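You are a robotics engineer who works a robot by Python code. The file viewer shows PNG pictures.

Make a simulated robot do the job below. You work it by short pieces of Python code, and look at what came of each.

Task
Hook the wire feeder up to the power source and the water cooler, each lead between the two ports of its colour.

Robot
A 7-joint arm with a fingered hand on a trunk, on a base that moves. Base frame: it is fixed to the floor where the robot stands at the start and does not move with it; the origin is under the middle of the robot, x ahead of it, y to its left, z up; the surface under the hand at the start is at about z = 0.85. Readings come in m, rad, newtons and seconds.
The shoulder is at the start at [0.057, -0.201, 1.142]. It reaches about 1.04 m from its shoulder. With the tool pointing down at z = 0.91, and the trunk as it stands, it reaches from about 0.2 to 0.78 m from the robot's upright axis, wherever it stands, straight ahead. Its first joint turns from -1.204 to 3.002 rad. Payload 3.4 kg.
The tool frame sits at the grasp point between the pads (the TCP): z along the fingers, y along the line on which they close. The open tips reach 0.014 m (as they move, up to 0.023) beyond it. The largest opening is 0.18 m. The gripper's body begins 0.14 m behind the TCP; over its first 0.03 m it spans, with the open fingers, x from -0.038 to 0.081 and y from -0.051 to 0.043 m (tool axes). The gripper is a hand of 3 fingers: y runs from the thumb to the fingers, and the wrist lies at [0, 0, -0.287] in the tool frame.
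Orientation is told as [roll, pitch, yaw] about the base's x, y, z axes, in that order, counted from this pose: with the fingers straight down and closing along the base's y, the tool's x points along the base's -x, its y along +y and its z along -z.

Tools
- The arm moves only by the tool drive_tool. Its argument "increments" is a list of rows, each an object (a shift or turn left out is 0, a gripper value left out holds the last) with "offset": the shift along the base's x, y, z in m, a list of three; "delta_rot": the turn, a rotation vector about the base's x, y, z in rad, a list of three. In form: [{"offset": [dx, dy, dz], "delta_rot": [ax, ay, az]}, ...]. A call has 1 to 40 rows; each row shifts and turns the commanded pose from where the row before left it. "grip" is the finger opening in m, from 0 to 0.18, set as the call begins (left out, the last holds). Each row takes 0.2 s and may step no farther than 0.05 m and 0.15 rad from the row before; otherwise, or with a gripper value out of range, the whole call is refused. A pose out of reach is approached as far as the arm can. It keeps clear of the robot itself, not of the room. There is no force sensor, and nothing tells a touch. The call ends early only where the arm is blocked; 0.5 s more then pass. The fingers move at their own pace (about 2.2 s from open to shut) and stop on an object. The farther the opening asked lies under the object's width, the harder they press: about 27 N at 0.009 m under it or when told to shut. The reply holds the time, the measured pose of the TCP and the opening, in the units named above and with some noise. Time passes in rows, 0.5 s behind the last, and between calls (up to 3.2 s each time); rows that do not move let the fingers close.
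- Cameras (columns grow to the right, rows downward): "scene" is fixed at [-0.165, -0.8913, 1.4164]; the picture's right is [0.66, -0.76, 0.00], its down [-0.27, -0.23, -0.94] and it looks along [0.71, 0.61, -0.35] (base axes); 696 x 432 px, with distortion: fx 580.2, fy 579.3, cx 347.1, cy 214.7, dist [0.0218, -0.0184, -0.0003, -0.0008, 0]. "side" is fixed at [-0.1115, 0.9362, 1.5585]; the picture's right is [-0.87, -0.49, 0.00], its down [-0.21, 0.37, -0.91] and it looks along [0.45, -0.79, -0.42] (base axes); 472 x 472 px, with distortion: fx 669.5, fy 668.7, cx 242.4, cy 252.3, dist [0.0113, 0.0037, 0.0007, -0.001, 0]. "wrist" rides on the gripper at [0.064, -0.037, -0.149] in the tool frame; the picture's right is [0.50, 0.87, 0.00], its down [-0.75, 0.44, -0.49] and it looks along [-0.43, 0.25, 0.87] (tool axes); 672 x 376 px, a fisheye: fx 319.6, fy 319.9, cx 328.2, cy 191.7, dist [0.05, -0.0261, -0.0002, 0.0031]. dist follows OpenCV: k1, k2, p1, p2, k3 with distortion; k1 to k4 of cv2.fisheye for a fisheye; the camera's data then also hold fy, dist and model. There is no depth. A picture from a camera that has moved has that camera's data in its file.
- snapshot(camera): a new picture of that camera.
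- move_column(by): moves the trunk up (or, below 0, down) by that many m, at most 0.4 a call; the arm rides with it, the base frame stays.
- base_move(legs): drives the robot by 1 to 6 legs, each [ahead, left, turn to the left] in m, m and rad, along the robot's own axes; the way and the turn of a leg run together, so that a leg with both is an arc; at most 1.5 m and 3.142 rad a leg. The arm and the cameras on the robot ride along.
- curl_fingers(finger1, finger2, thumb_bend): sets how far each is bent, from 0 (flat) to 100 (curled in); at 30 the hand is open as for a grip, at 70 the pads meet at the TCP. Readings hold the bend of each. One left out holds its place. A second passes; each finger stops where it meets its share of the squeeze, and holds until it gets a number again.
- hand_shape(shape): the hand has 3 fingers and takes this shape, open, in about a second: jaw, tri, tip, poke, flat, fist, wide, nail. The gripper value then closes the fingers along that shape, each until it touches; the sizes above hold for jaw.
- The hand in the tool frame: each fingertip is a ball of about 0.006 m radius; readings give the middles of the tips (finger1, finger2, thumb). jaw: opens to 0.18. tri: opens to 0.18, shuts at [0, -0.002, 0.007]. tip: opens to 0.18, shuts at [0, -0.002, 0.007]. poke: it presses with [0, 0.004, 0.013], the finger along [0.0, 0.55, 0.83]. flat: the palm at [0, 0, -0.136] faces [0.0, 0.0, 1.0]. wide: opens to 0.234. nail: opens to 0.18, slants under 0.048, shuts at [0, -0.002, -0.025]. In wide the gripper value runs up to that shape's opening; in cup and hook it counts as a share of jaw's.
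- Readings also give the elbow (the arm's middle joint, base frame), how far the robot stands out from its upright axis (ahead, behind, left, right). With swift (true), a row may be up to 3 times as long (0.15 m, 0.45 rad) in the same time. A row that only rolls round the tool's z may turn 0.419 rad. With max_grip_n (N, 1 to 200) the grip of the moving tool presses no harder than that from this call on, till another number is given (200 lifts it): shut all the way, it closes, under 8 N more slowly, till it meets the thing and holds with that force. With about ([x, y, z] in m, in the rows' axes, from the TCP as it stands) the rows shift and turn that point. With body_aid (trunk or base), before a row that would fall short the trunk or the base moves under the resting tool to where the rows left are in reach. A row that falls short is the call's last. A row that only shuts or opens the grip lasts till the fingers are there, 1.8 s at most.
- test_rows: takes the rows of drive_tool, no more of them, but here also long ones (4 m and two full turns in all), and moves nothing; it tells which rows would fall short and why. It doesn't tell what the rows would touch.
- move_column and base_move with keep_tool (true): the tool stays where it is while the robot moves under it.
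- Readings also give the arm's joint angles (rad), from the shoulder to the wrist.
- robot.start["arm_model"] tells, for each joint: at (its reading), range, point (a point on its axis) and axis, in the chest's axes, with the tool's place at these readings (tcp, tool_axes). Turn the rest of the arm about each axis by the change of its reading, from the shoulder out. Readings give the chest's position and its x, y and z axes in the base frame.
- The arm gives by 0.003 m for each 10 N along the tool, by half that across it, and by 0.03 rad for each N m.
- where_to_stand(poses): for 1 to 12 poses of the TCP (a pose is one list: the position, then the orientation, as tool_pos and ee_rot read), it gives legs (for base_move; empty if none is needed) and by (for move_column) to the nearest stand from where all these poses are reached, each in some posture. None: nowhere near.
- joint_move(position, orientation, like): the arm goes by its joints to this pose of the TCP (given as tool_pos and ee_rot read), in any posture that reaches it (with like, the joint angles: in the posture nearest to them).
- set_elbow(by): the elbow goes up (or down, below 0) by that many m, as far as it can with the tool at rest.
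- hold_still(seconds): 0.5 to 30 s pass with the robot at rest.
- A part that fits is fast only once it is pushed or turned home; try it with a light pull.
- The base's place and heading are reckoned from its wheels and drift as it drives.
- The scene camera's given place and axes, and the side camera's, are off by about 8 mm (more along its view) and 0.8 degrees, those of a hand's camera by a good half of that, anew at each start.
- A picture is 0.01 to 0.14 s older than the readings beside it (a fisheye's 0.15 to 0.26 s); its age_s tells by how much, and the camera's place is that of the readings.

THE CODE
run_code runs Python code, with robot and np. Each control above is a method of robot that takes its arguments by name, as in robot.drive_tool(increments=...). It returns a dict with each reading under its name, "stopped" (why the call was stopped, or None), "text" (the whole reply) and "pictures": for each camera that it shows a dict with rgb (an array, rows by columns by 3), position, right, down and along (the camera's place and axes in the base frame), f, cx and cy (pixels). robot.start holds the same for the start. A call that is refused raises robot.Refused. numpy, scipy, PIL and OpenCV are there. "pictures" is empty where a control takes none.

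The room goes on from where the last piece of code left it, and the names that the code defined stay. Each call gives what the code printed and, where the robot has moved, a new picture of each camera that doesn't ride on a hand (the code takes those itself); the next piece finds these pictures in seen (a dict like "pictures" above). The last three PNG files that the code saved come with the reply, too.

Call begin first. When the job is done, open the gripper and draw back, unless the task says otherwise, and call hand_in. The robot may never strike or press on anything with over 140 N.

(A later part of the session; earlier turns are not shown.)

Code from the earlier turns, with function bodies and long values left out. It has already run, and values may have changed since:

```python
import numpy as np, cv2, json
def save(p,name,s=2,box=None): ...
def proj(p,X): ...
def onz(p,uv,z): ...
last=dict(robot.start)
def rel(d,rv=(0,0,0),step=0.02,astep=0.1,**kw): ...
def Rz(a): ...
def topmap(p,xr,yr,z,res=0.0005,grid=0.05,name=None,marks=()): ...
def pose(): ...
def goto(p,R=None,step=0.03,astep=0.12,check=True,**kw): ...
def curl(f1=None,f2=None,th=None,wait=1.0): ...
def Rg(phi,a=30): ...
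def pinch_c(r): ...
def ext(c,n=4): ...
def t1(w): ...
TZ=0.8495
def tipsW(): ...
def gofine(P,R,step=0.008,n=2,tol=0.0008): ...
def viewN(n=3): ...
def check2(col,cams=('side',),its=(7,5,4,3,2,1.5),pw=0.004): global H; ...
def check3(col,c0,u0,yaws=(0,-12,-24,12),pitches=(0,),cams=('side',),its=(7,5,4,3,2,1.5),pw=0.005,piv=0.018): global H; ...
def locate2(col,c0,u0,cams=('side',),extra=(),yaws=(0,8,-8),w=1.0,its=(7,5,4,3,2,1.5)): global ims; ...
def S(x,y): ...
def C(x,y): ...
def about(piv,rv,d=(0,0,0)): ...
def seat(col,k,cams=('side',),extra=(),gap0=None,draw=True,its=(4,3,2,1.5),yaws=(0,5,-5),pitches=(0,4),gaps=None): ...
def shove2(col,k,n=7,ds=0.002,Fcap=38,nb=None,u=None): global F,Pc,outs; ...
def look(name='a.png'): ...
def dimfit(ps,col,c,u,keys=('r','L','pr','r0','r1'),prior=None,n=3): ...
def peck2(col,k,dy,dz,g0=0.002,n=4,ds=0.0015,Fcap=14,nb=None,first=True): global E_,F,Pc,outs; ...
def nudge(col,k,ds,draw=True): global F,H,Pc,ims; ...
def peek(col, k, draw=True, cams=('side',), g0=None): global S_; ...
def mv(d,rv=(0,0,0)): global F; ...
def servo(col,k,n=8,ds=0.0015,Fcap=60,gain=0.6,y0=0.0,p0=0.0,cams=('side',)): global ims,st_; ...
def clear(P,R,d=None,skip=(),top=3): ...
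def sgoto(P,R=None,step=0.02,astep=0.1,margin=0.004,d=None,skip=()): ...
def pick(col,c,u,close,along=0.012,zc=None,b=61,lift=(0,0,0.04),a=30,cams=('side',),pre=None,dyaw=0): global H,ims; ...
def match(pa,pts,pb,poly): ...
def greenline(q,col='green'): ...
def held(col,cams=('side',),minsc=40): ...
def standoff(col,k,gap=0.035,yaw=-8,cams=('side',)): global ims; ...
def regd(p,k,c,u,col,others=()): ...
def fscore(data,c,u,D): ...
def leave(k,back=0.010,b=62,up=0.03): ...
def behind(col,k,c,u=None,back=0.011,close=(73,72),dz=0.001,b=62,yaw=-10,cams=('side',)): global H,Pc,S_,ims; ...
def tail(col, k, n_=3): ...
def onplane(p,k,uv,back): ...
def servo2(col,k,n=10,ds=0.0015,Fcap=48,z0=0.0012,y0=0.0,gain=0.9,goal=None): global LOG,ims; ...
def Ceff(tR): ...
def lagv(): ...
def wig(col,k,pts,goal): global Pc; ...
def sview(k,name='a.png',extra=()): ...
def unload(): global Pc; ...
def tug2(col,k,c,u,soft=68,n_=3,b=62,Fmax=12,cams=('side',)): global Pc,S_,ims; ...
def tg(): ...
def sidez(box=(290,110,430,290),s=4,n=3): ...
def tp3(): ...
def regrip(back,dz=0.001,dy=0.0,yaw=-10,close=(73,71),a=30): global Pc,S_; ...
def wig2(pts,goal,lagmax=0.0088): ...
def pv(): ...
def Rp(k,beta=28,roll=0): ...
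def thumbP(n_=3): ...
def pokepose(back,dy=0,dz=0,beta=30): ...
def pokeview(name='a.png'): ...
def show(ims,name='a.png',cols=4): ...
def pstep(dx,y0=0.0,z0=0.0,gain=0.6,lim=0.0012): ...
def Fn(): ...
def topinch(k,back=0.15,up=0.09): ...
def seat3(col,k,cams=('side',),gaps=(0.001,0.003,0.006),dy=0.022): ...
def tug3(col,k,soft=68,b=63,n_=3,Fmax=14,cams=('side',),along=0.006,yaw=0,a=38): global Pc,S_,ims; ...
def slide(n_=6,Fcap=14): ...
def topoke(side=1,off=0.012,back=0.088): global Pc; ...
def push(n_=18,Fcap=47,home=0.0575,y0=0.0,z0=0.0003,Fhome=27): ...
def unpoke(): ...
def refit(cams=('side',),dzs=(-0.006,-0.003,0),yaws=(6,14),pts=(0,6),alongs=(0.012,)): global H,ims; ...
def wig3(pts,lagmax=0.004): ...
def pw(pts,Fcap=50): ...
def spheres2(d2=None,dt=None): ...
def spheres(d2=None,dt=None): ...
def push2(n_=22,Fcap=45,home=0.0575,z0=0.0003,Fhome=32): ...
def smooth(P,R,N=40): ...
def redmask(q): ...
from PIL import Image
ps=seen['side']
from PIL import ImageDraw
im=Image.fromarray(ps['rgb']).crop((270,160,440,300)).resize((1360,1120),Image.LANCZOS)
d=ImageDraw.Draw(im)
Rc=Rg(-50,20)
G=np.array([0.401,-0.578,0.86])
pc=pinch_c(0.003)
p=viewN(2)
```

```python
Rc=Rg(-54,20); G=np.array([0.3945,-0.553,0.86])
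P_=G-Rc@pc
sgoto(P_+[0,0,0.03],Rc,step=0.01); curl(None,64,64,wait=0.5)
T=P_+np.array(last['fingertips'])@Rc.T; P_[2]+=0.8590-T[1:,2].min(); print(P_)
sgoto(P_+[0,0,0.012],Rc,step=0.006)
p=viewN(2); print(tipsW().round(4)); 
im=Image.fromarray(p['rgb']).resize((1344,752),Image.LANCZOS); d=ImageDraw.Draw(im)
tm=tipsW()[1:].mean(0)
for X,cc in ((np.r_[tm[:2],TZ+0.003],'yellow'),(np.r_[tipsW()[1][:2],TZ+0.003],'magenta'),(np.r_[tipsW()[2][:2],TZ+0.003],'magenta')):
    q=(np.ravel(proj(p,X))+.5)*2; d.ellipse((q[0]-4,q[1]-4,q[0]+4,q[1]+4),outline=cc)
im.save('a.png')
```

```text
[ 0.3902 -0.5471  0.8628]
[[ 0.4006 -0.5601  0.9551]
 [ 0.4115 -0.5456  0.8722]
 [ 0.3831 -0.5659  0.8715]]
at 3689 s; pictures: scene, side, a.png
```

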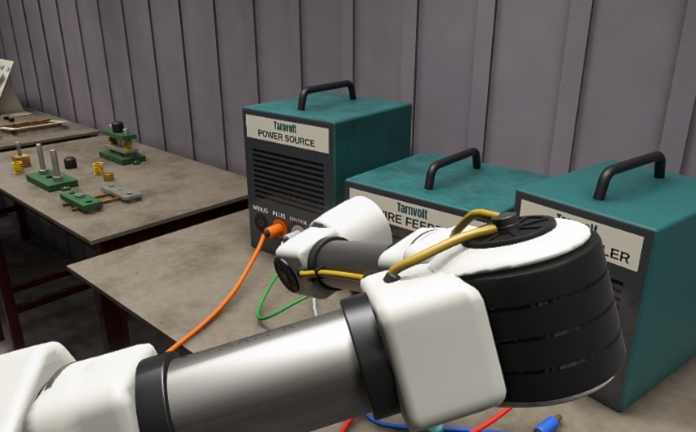

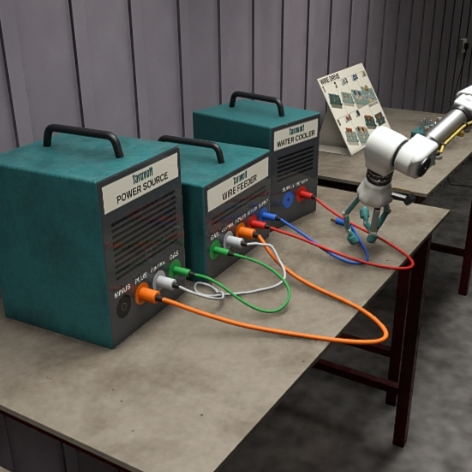

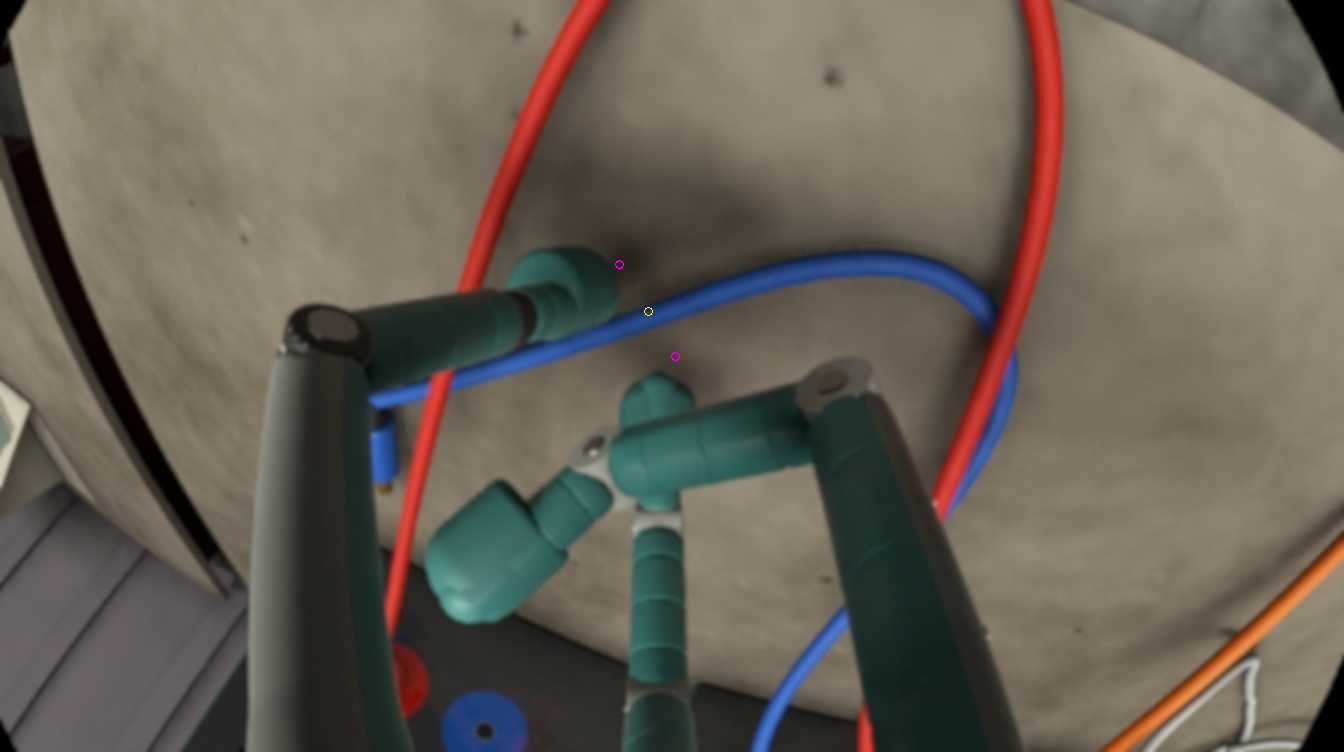

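```python
gofine(P_,Rc,step=0.004); print(tipsW()[1:].round(4).tolist(),tg())
for i in range(3):
    rel([0,0,-0.001],step=0.002); print(tipsW()[1:].round(4).tolist(),tg())
curl(None,68,68,wait=0.5); print(tipsW()[1:].round(4).tolist(),tg())
curl(None,73,72,wait=0.5); print(tipsW()[1:].round(4).tolist(),tg(),last['bend'])
p=viewN(2); save(p,'a.png',2)
```

```text
[[0.4141, -0.5478, 0.8585], [0.3856, -0.568, 0.8579]] (np.float64(34.9), [[-18, 10, 7], [0, -20, 8]])
[[0.414, -0.5482, 0.8588], [0.3856, -0.5686, 0.8582]] (np.float64(34.9), [[-18, 10, 7], [0, -20, 8]])
[[0.4139, -0.5472, 0.8585], [0.385, -0.5664, 0.8579]] (np.float64(34.7), [[-18, 9, 8], [0, -20, 8]])
[[0.4129, -0.5481, 0.8594], [0.3859, -0.5706, 0.8599]] (np.float64(35.2), [[-16, 10, 8], [0, -22, 8]])
[[0.407, -0.5523, 0.8577], [0.3902, -0.5601, 0.8562]] (np.float64(18.6), [[-12, 3, 7], [0, -11, 7]])
[[0.4038, -0.5476, 0.8577], [0.391, -0.5552, 0.8579]] (np.float64(14.9), [[-10, 7, 7], [-1, -5, 6]]) [100.0, 67.0, 71.0]
at 3698 s; pictures: scene, side, a.png
```

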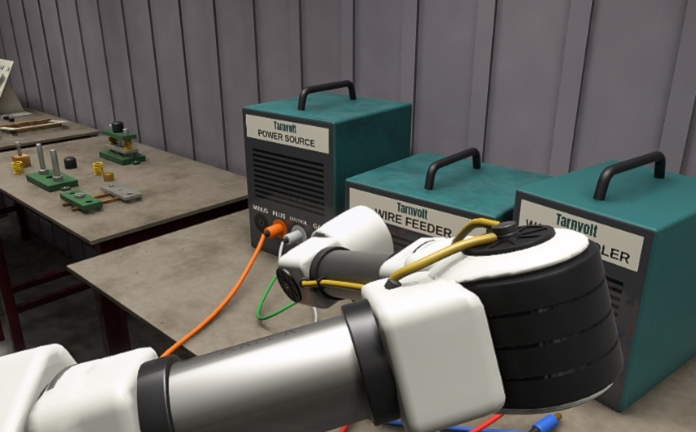

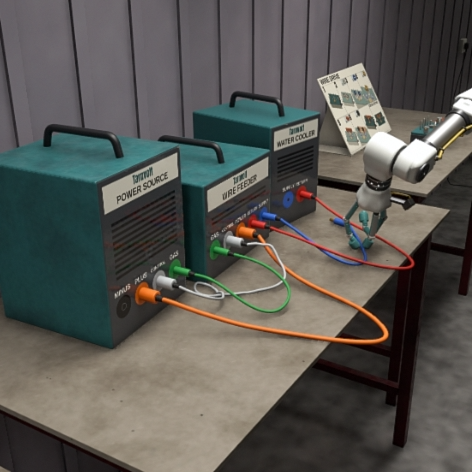

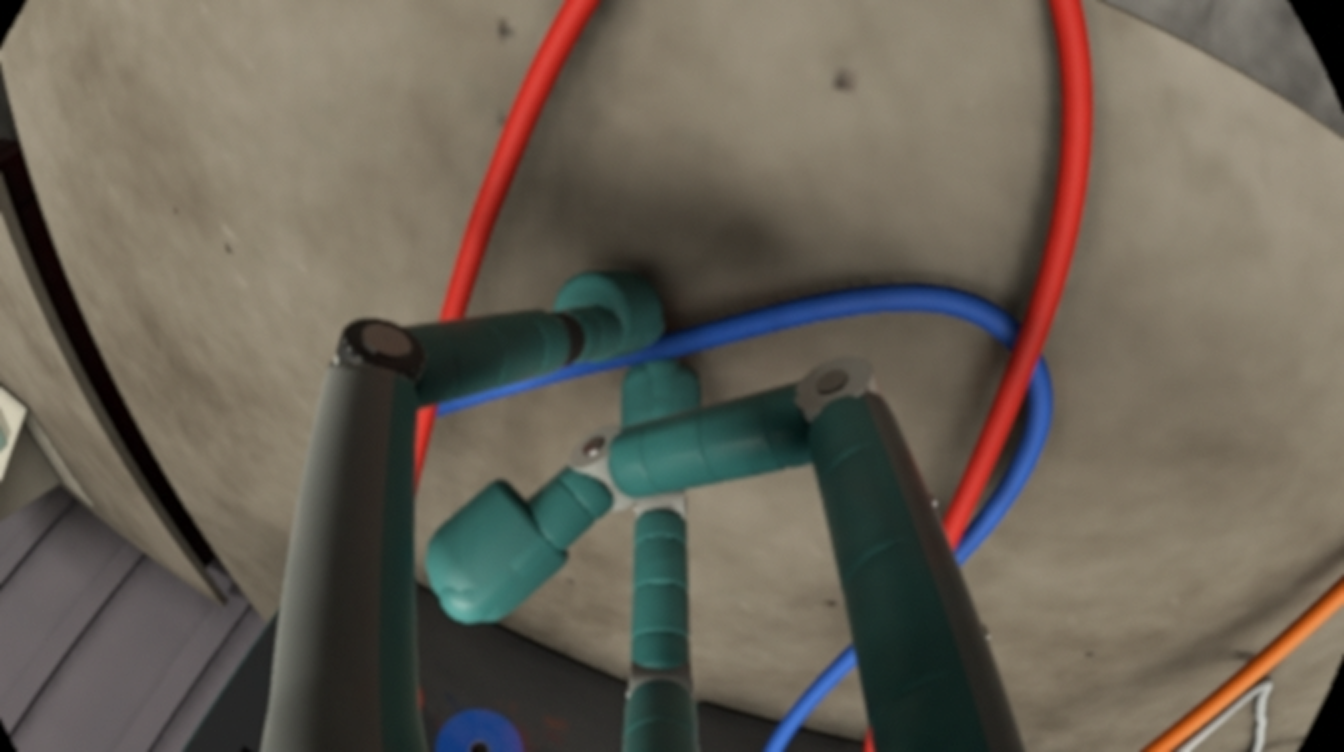

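```python
rel([0,0,0.004],step=0.002); print(tipsW()[1:].round(4).tolist(),tg())
rel([-0.010,0.028,0.002],step=0.005); print(tipsW()[1:].round(4).tolist(),tg())
p=viewN(2); save(p,'a.png',2)
```

```text
[[0.4058, -0.5465, 0.8568], [0.3928, -0.5545, 0.8577]] (np.float64(15.2), [[-10, 8, 7], [-1, -5, 6]])
[[0.3977, -0.5135, 0.8587], [0.3838, -0.5211, 0.8581]] (np.float64(15.9), [[-10, 14, 8], [-1, 1, 8]])
at 3701 s; pictures: scene, side, a.png
```

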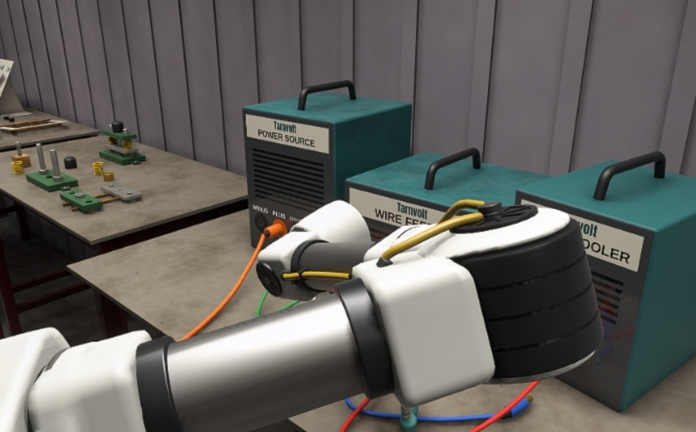

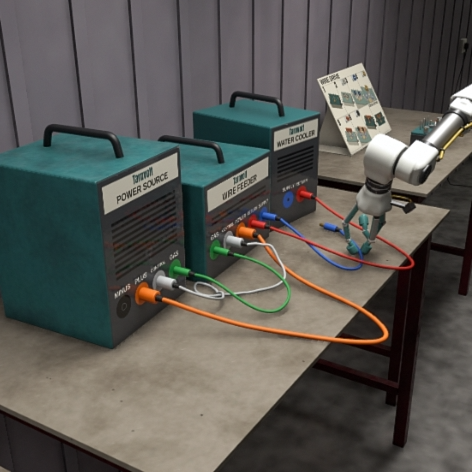

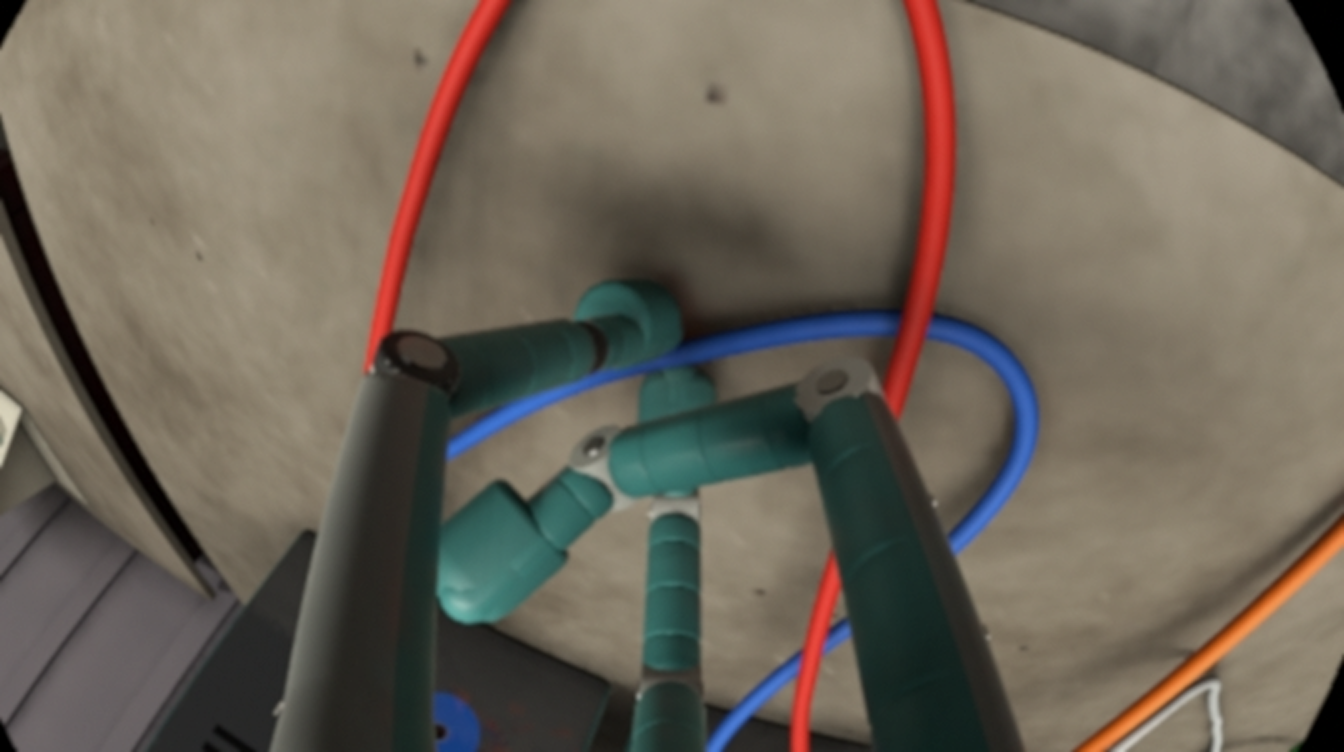

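```python
def about(dP,dphi,a=None,step=0.006):
    tp,tR=pose(); m=np.array(last['fingertips'][1:]).mean(0); G=tp+tR@m
    R2=Rz(dphi)@tR
    goto(G+np.array(dP)-R2@m,R2,step=step,astep=0.05)
about([-0.008,0.012,0.005],15); print(tipsW()[1:].round(4).tolist(),tg(),last['elbow'])
about([-0.008,0.0,0.002],15); print(tipsW()[1:].round(4).tolist(),tg(),last['elbow'])
p=viewN(2); save(p,'a.png',2)
ps=ext('side',2); Image.fromarray(ps['rgb']).crop((240,150,440,300)).resize((1200,900),Image.LANCZOS).save('b.png')
```

```text
[[0.3888, -0.4997, 0.8622], [0.3772, -0.5105, 0.8616]] (np.float64(15.9), [[-10, 14, 8], [-1, 1, 8]]) [0.1326, -0.77, 1.2386]
[[0.3793, -0.4991, 0.8642], [0.371, -0.5125, 0.8636]] (np.float64(15.9), [[-10, 14, 8], [-1, 1, 8]]) [0.1085, -0.7941, 1.2373]
at 3705 s; pictures: scene, side, a.png, b.png
```

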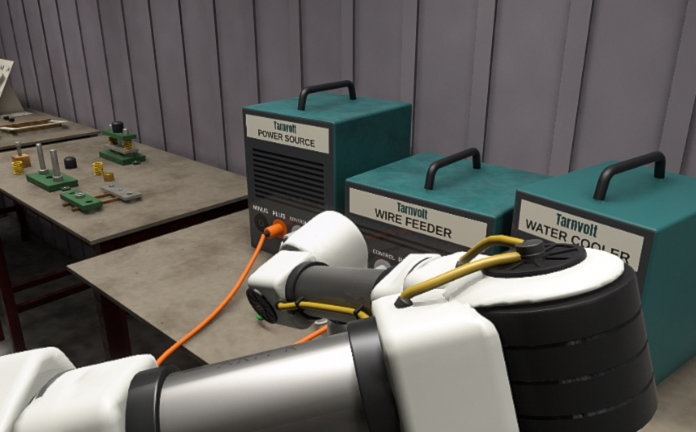

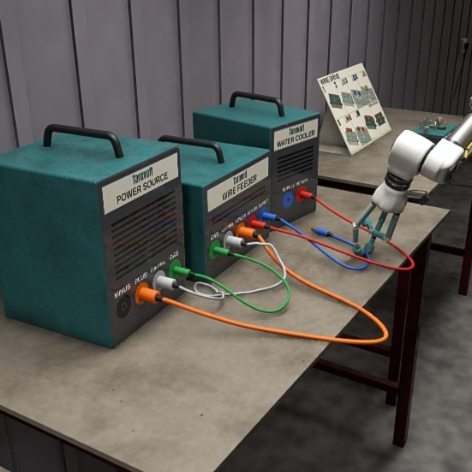

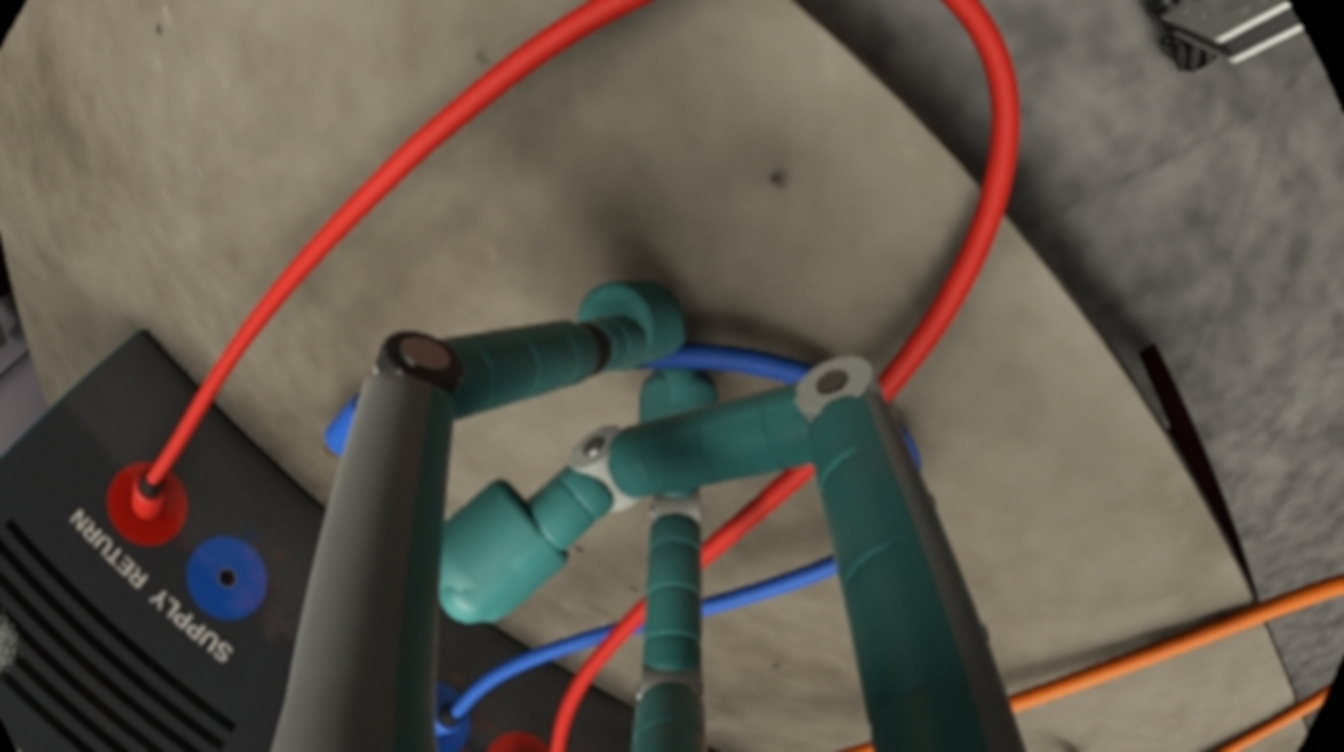

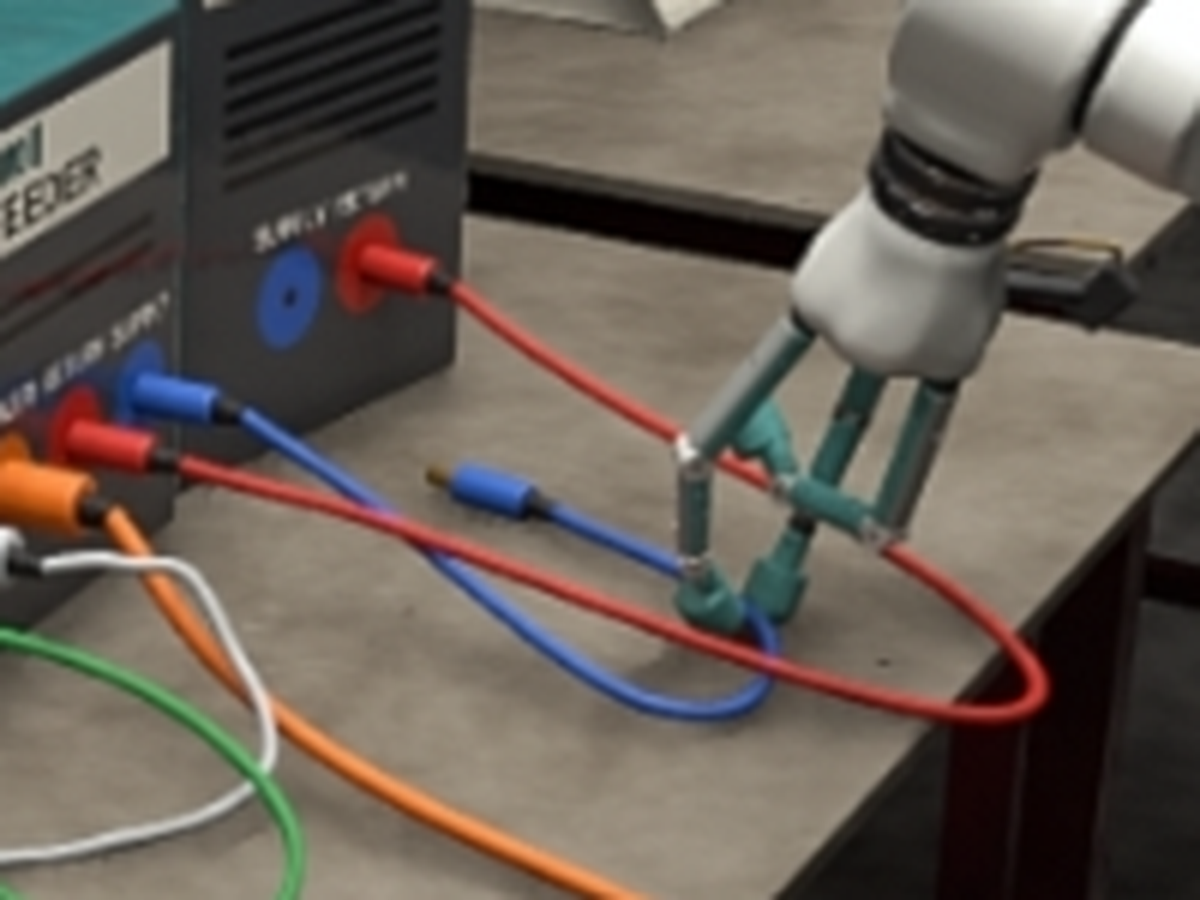

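```python
about([-0.003,-0.003,-0.003],8); print(tipsW()[1:].round(4).tolist(),tg(),last['elbow'])
ps1=ext('side',2)
curl(None,68,71,wait=0.5); print(tg(),last['bend']); curl(None,65,68,wait=1.0); print(tg(),last['bend'])
ps2=ext('side',2)
p=viewN(2); save(p,'a.png',2)
Image.fromarray(np.hstack([cv2.resize(q['rgb'][150:300,240:440],(800,600),interpolation=cv2.INTER_CUBIC) for q in (ps1,ps2)])).save('b.png')
```

```text
[[0.3747, -0.5017, 0.8625], [0.3683, -0.5162, 0.8619]] (np.float64(15.9), [[-10, 14, 8], [-1, 1, 8]]) [0.0952, -0.8063, 1.2308]
(np.float64(18.8), [[-13, 8, 8], [-1, -6, 6]]) [100.0, 66.0, 71.0]
(np.float64(25.7), [[-16, 9, 7], [0, -10, 8]]) [100.0, 65.0, 68.0]
at 3710 s; pictures: scene, side, a.png, b.png
```

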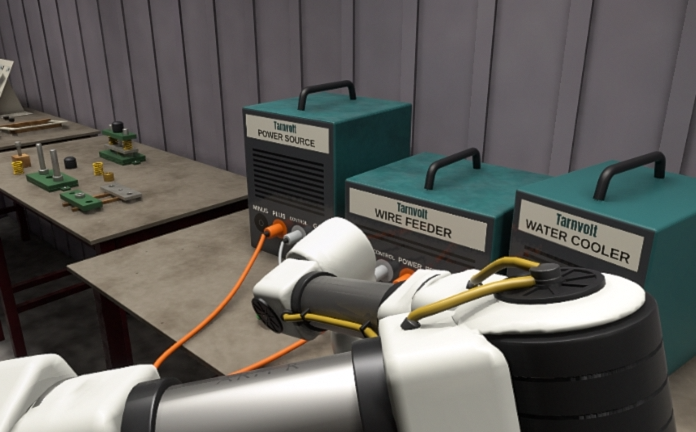

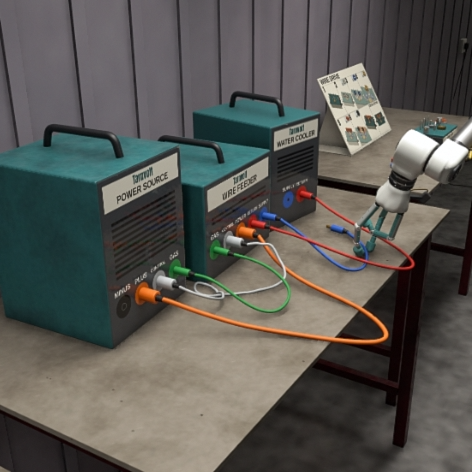

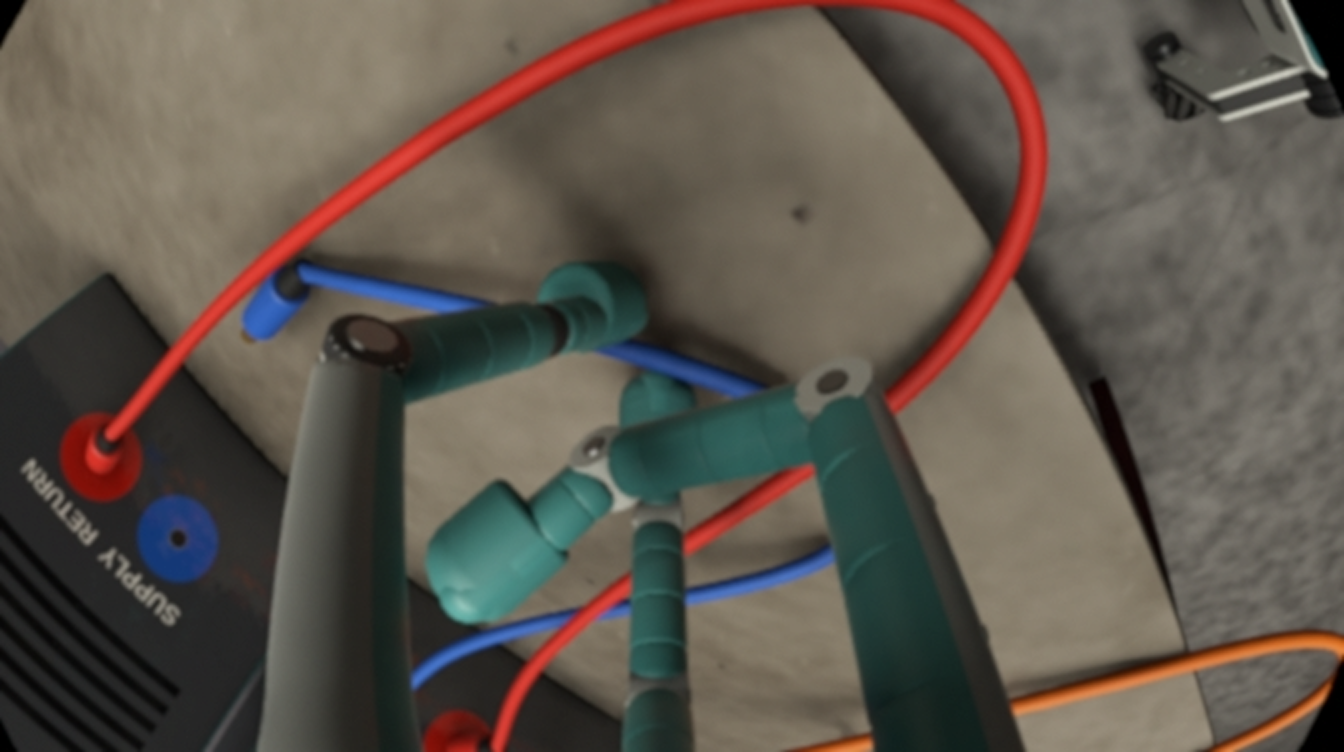

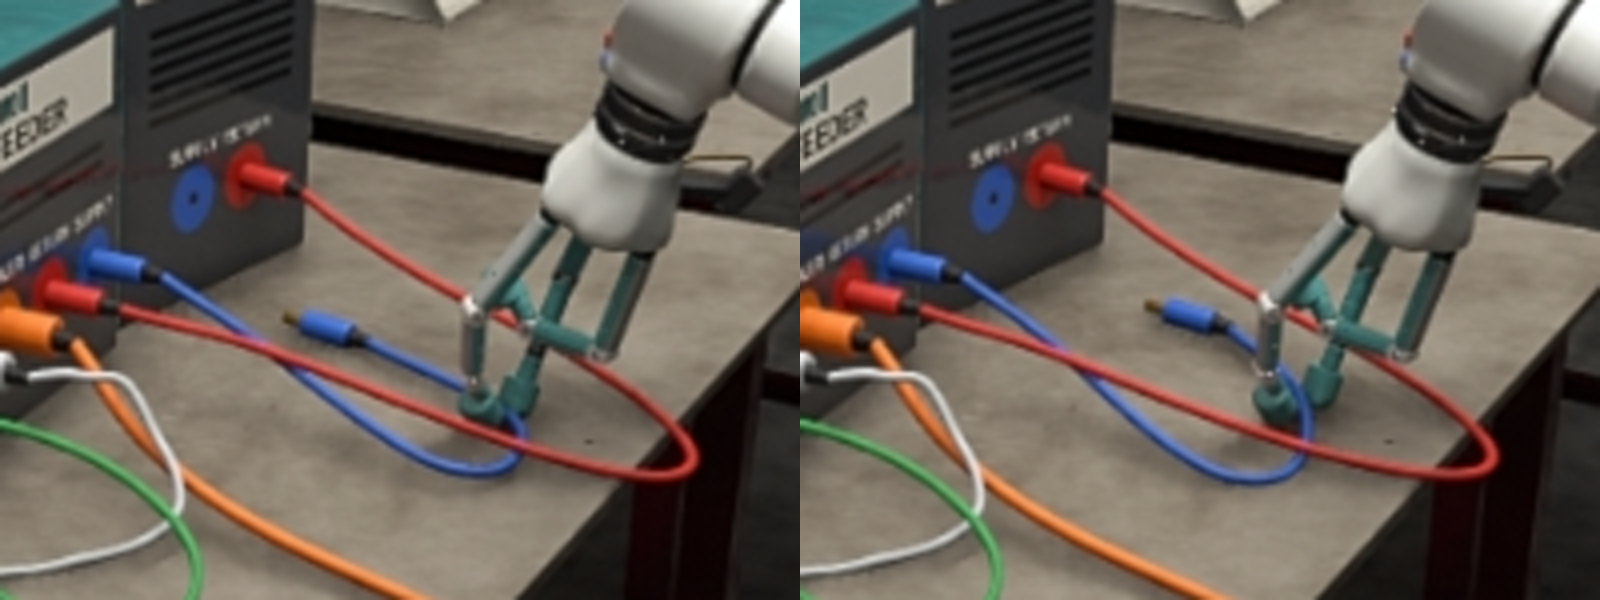

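```python
def slideto(xy,R2,zt=0.8600,step=0.006):
    T=np.array(last['fingertips'][1:]); m=T.mean(0)
    P_=np.r_[xy,0.86]-R2@m; P_[2]+=zt-(P_+T@R2.T)[:,2].min()
    sgoto(P_,R2,step=step,astep=0.05); print(tipsW()[1:].round(4).tolist(),tg(),last['elbow'])
print(tipsW()[1:].round(4).tolist())
slideto([0.41,-0.522],Rg(-20,25))
slideto([0.45,-0.535],Rg(-20,30))
p=viewN(2); save(p,'a.png',2)
ps=ext('side',2); Image.fromarray(ps['rgb']).crop((240,150,440,300)).resize((1200,900),Image.LANCZOS).save('b.png')
```

```text
[[0.3801, -0.5042, 0.8655], [0.3696, -0.5276, 0.8634]]
[[0.4161, -0.5108, 0.8602], [0.4045, -0.5329, 0.8587]] (np.float64(25.0), [[-15, 9, 7], [0, -11, 7]]) [0.1111, -0.7949, 1.2215]
[[0.4554, -0.5252, 0.8633], [0.4436, -0.5477, 0.8612]] (np.float64(25.4), [[-15, 9, 7], [1, -11, 7]]) [0.1184, -0.7891, 1.2186]
at 3714 s; pictures: scene, side, a.png, b.png
```

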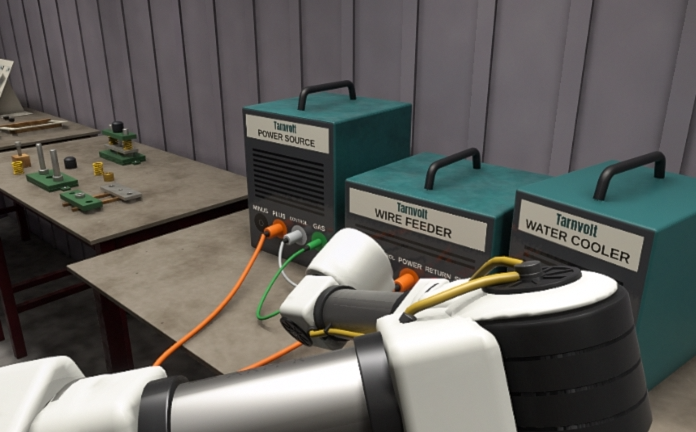

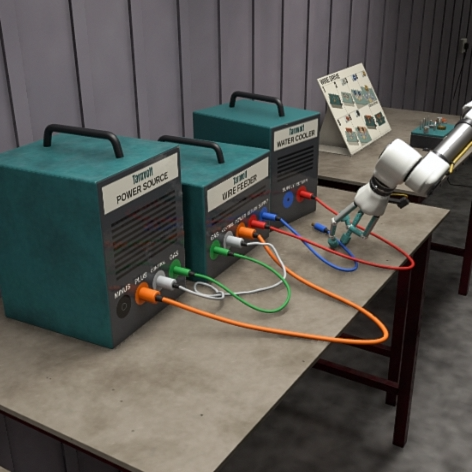

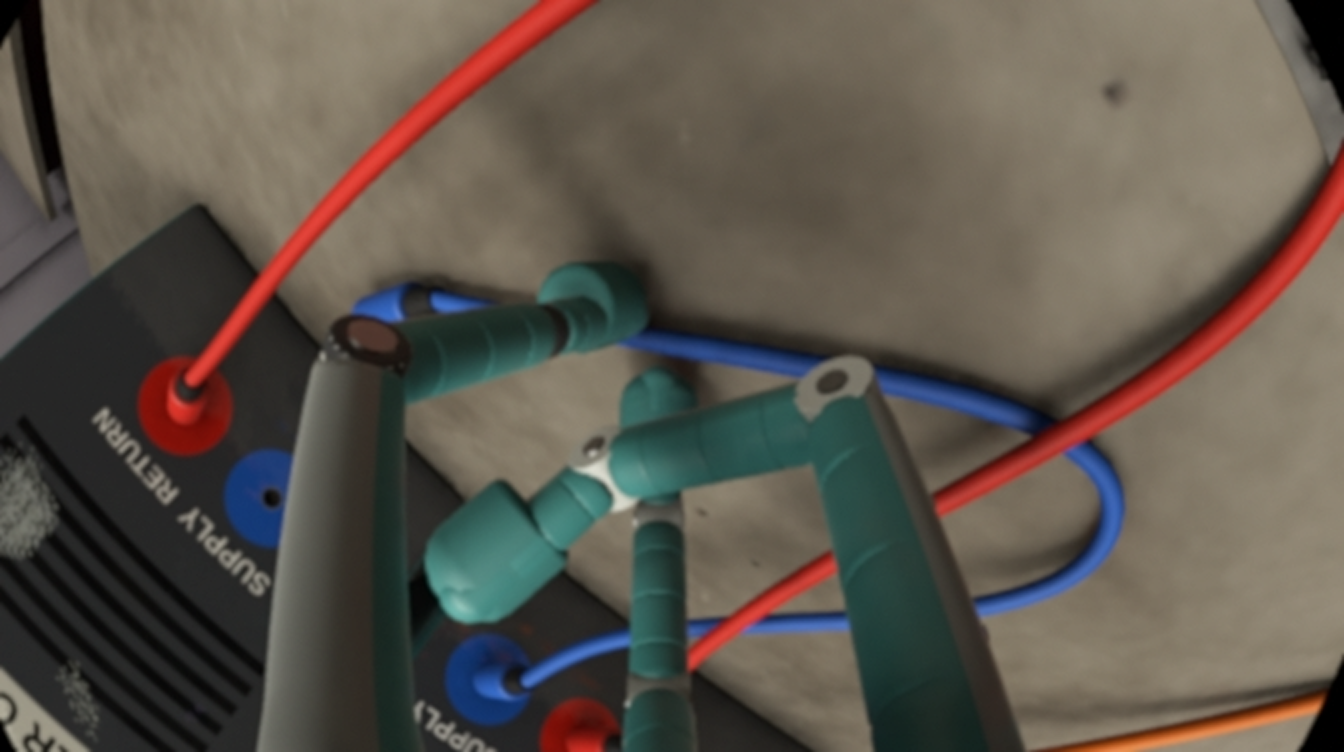

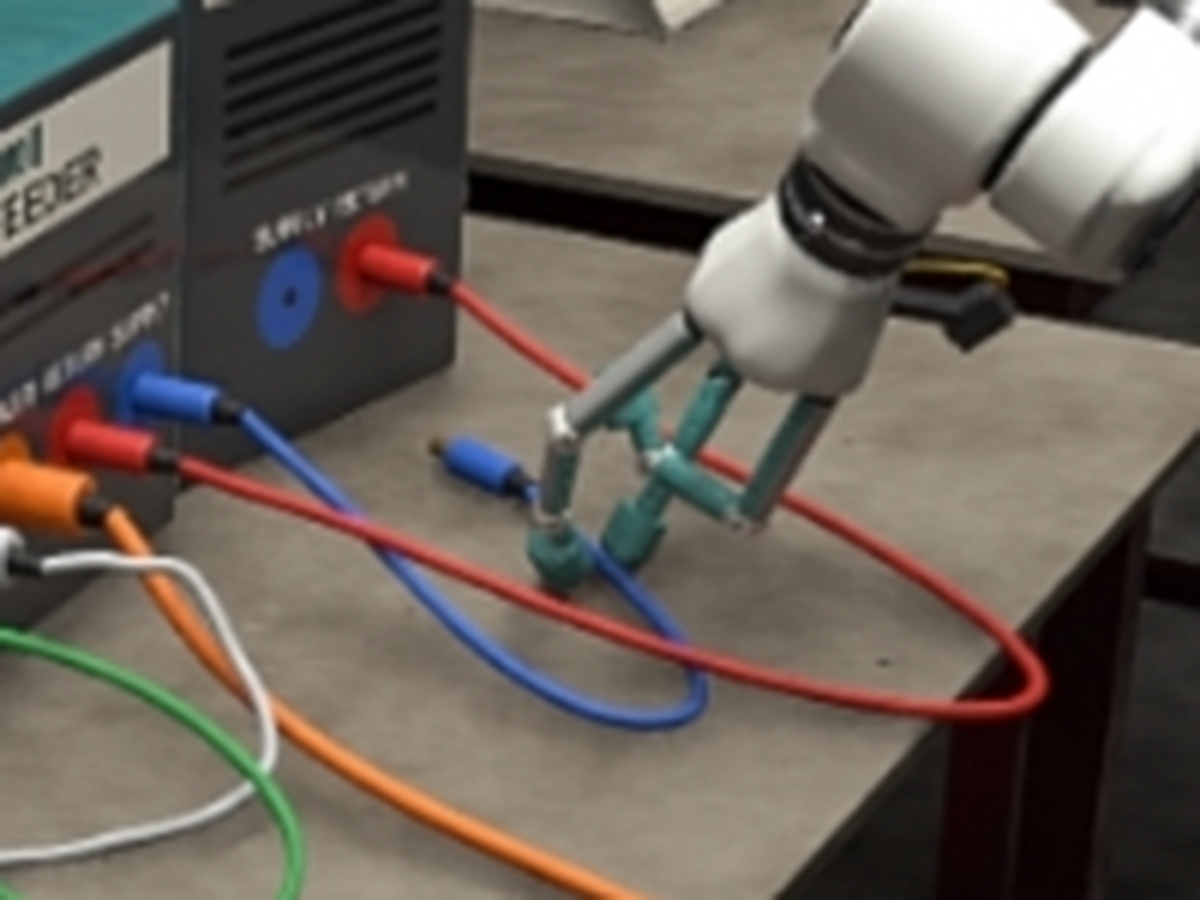

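```python
print('boot end',onz(p,(432/2,299/2),TZ+0.0084).round(4),'rear',onz(p,(405/2,303/2),TZ+0.0084).round(4))
print('side',[onz(ps,(240+x/6-.5,150+y/6-.5),TZ+0.0084).round(4) for x,y in ((432,445),(448,452),(512,478),(532,490))])
slideto([0.485,-0.548],Rg(-22,30))
curl(None,63,65,wait=0.8); print(tg())
p=viewN(2); save(p,'a.png',2)
ps=ext('side',2); Image.fromarray(ps['rgb']).crop((240,150,440,300)).resize((1200,900),Image.LANCZOS).save('b.png')
```

```text
boot end [ 0.5108 -0.5975  0.8579] rear [ 0.5258 -0.6062  0.8579]
side [array([ 0.5682, -0.6232,  0.8579]), array([ 0.5584, -0.6189,  0.8579]), array([ 0.5207, -0.6043,  0.8579]), array([ 0.5074, -0.5957,  0.8579])]
[[0.4908, -0.5347, 0.8618], [0.4781, -0.5566, 0.8595]] (np.float64(25.4), [[-15, 9, 7], [1, -11, 7]]) [0.1265, -0.7868, 1.217]
(np.float64(33.9), [[-18, 12, 7], [0, -17, 8]])
at 3719 s; pictures: scene, side, a.png, b.png
```

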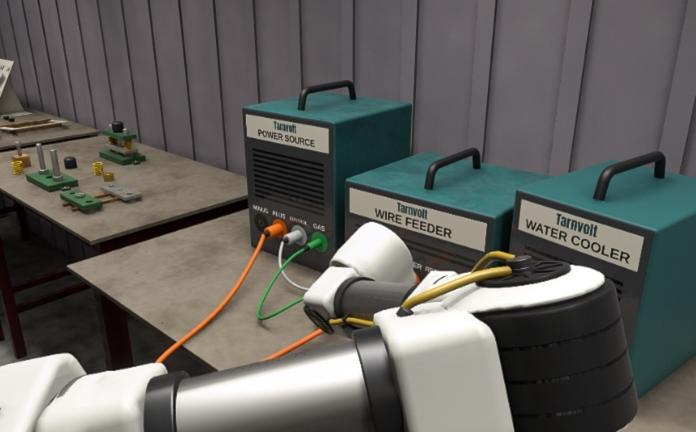

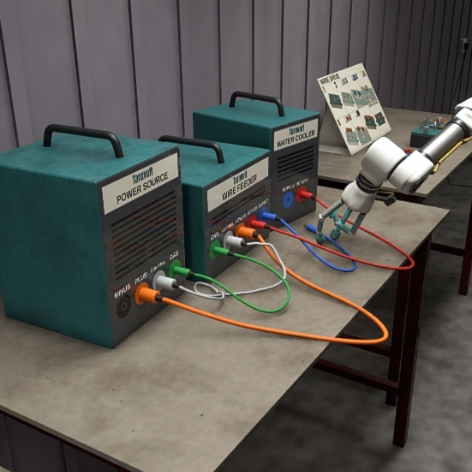

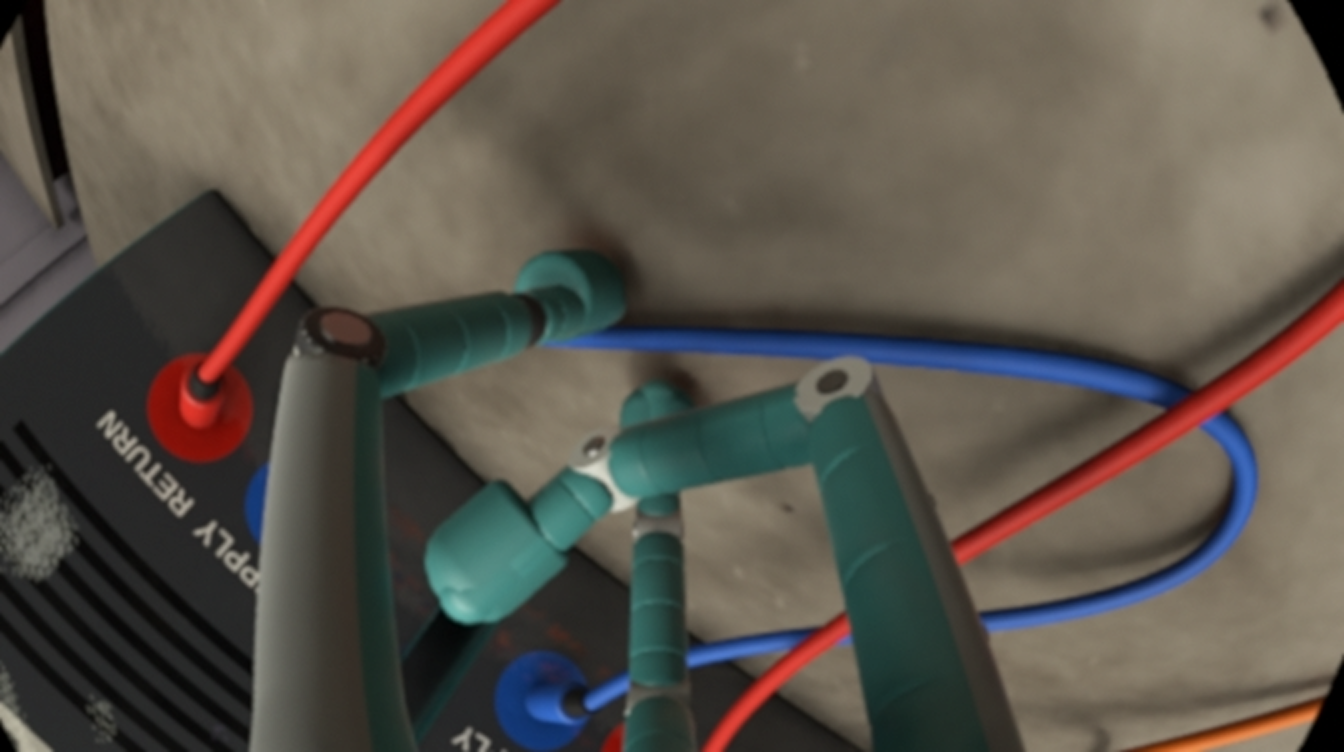

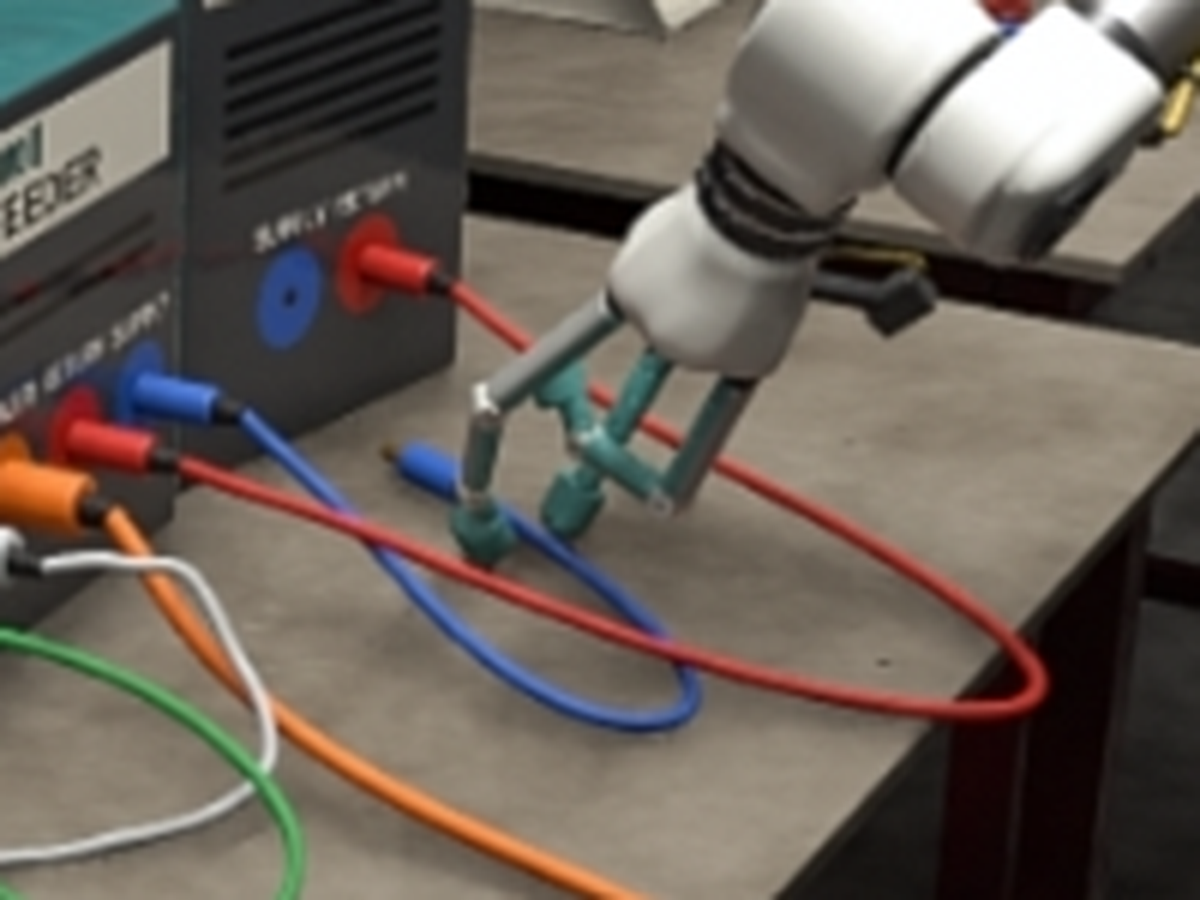

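```python
print('side',[onz(ps,(240+x/6-.5,150+y/6-.5),TZ+0.0084).round(4) for x,y in ((384,450),(402,456))])
curl(None,61,62,wait=0.8); print(tg())
slideto([0.515,-0.556],Rg(-24,30))
p=viewN(2); save(p,'a.png',2)
ps=ext('side',2); Image.fromarray(ps['rgb']).crop((240,150,440,300)).resize((1200,900),Image.LANCZOS).save('b.png')
```

```text
side [array([ 0.5849, -0.6074,  0.8579]), array([ 0.5747, -0.6047,  0.8579])]
(np.float64(44.1), [[-23, 13, 7], [1, -24, 8]])
[[0.5248, -0.5383, 0.8607], [0.5055, -0.5778, 0.8589]] (np.float64(44.1), [[-23, 13, 7], [1, -24, 8]]) [0.1387, -0.7725, 1.2102]
at 3723 s; pictures: scene, side, a.png, b.png
```

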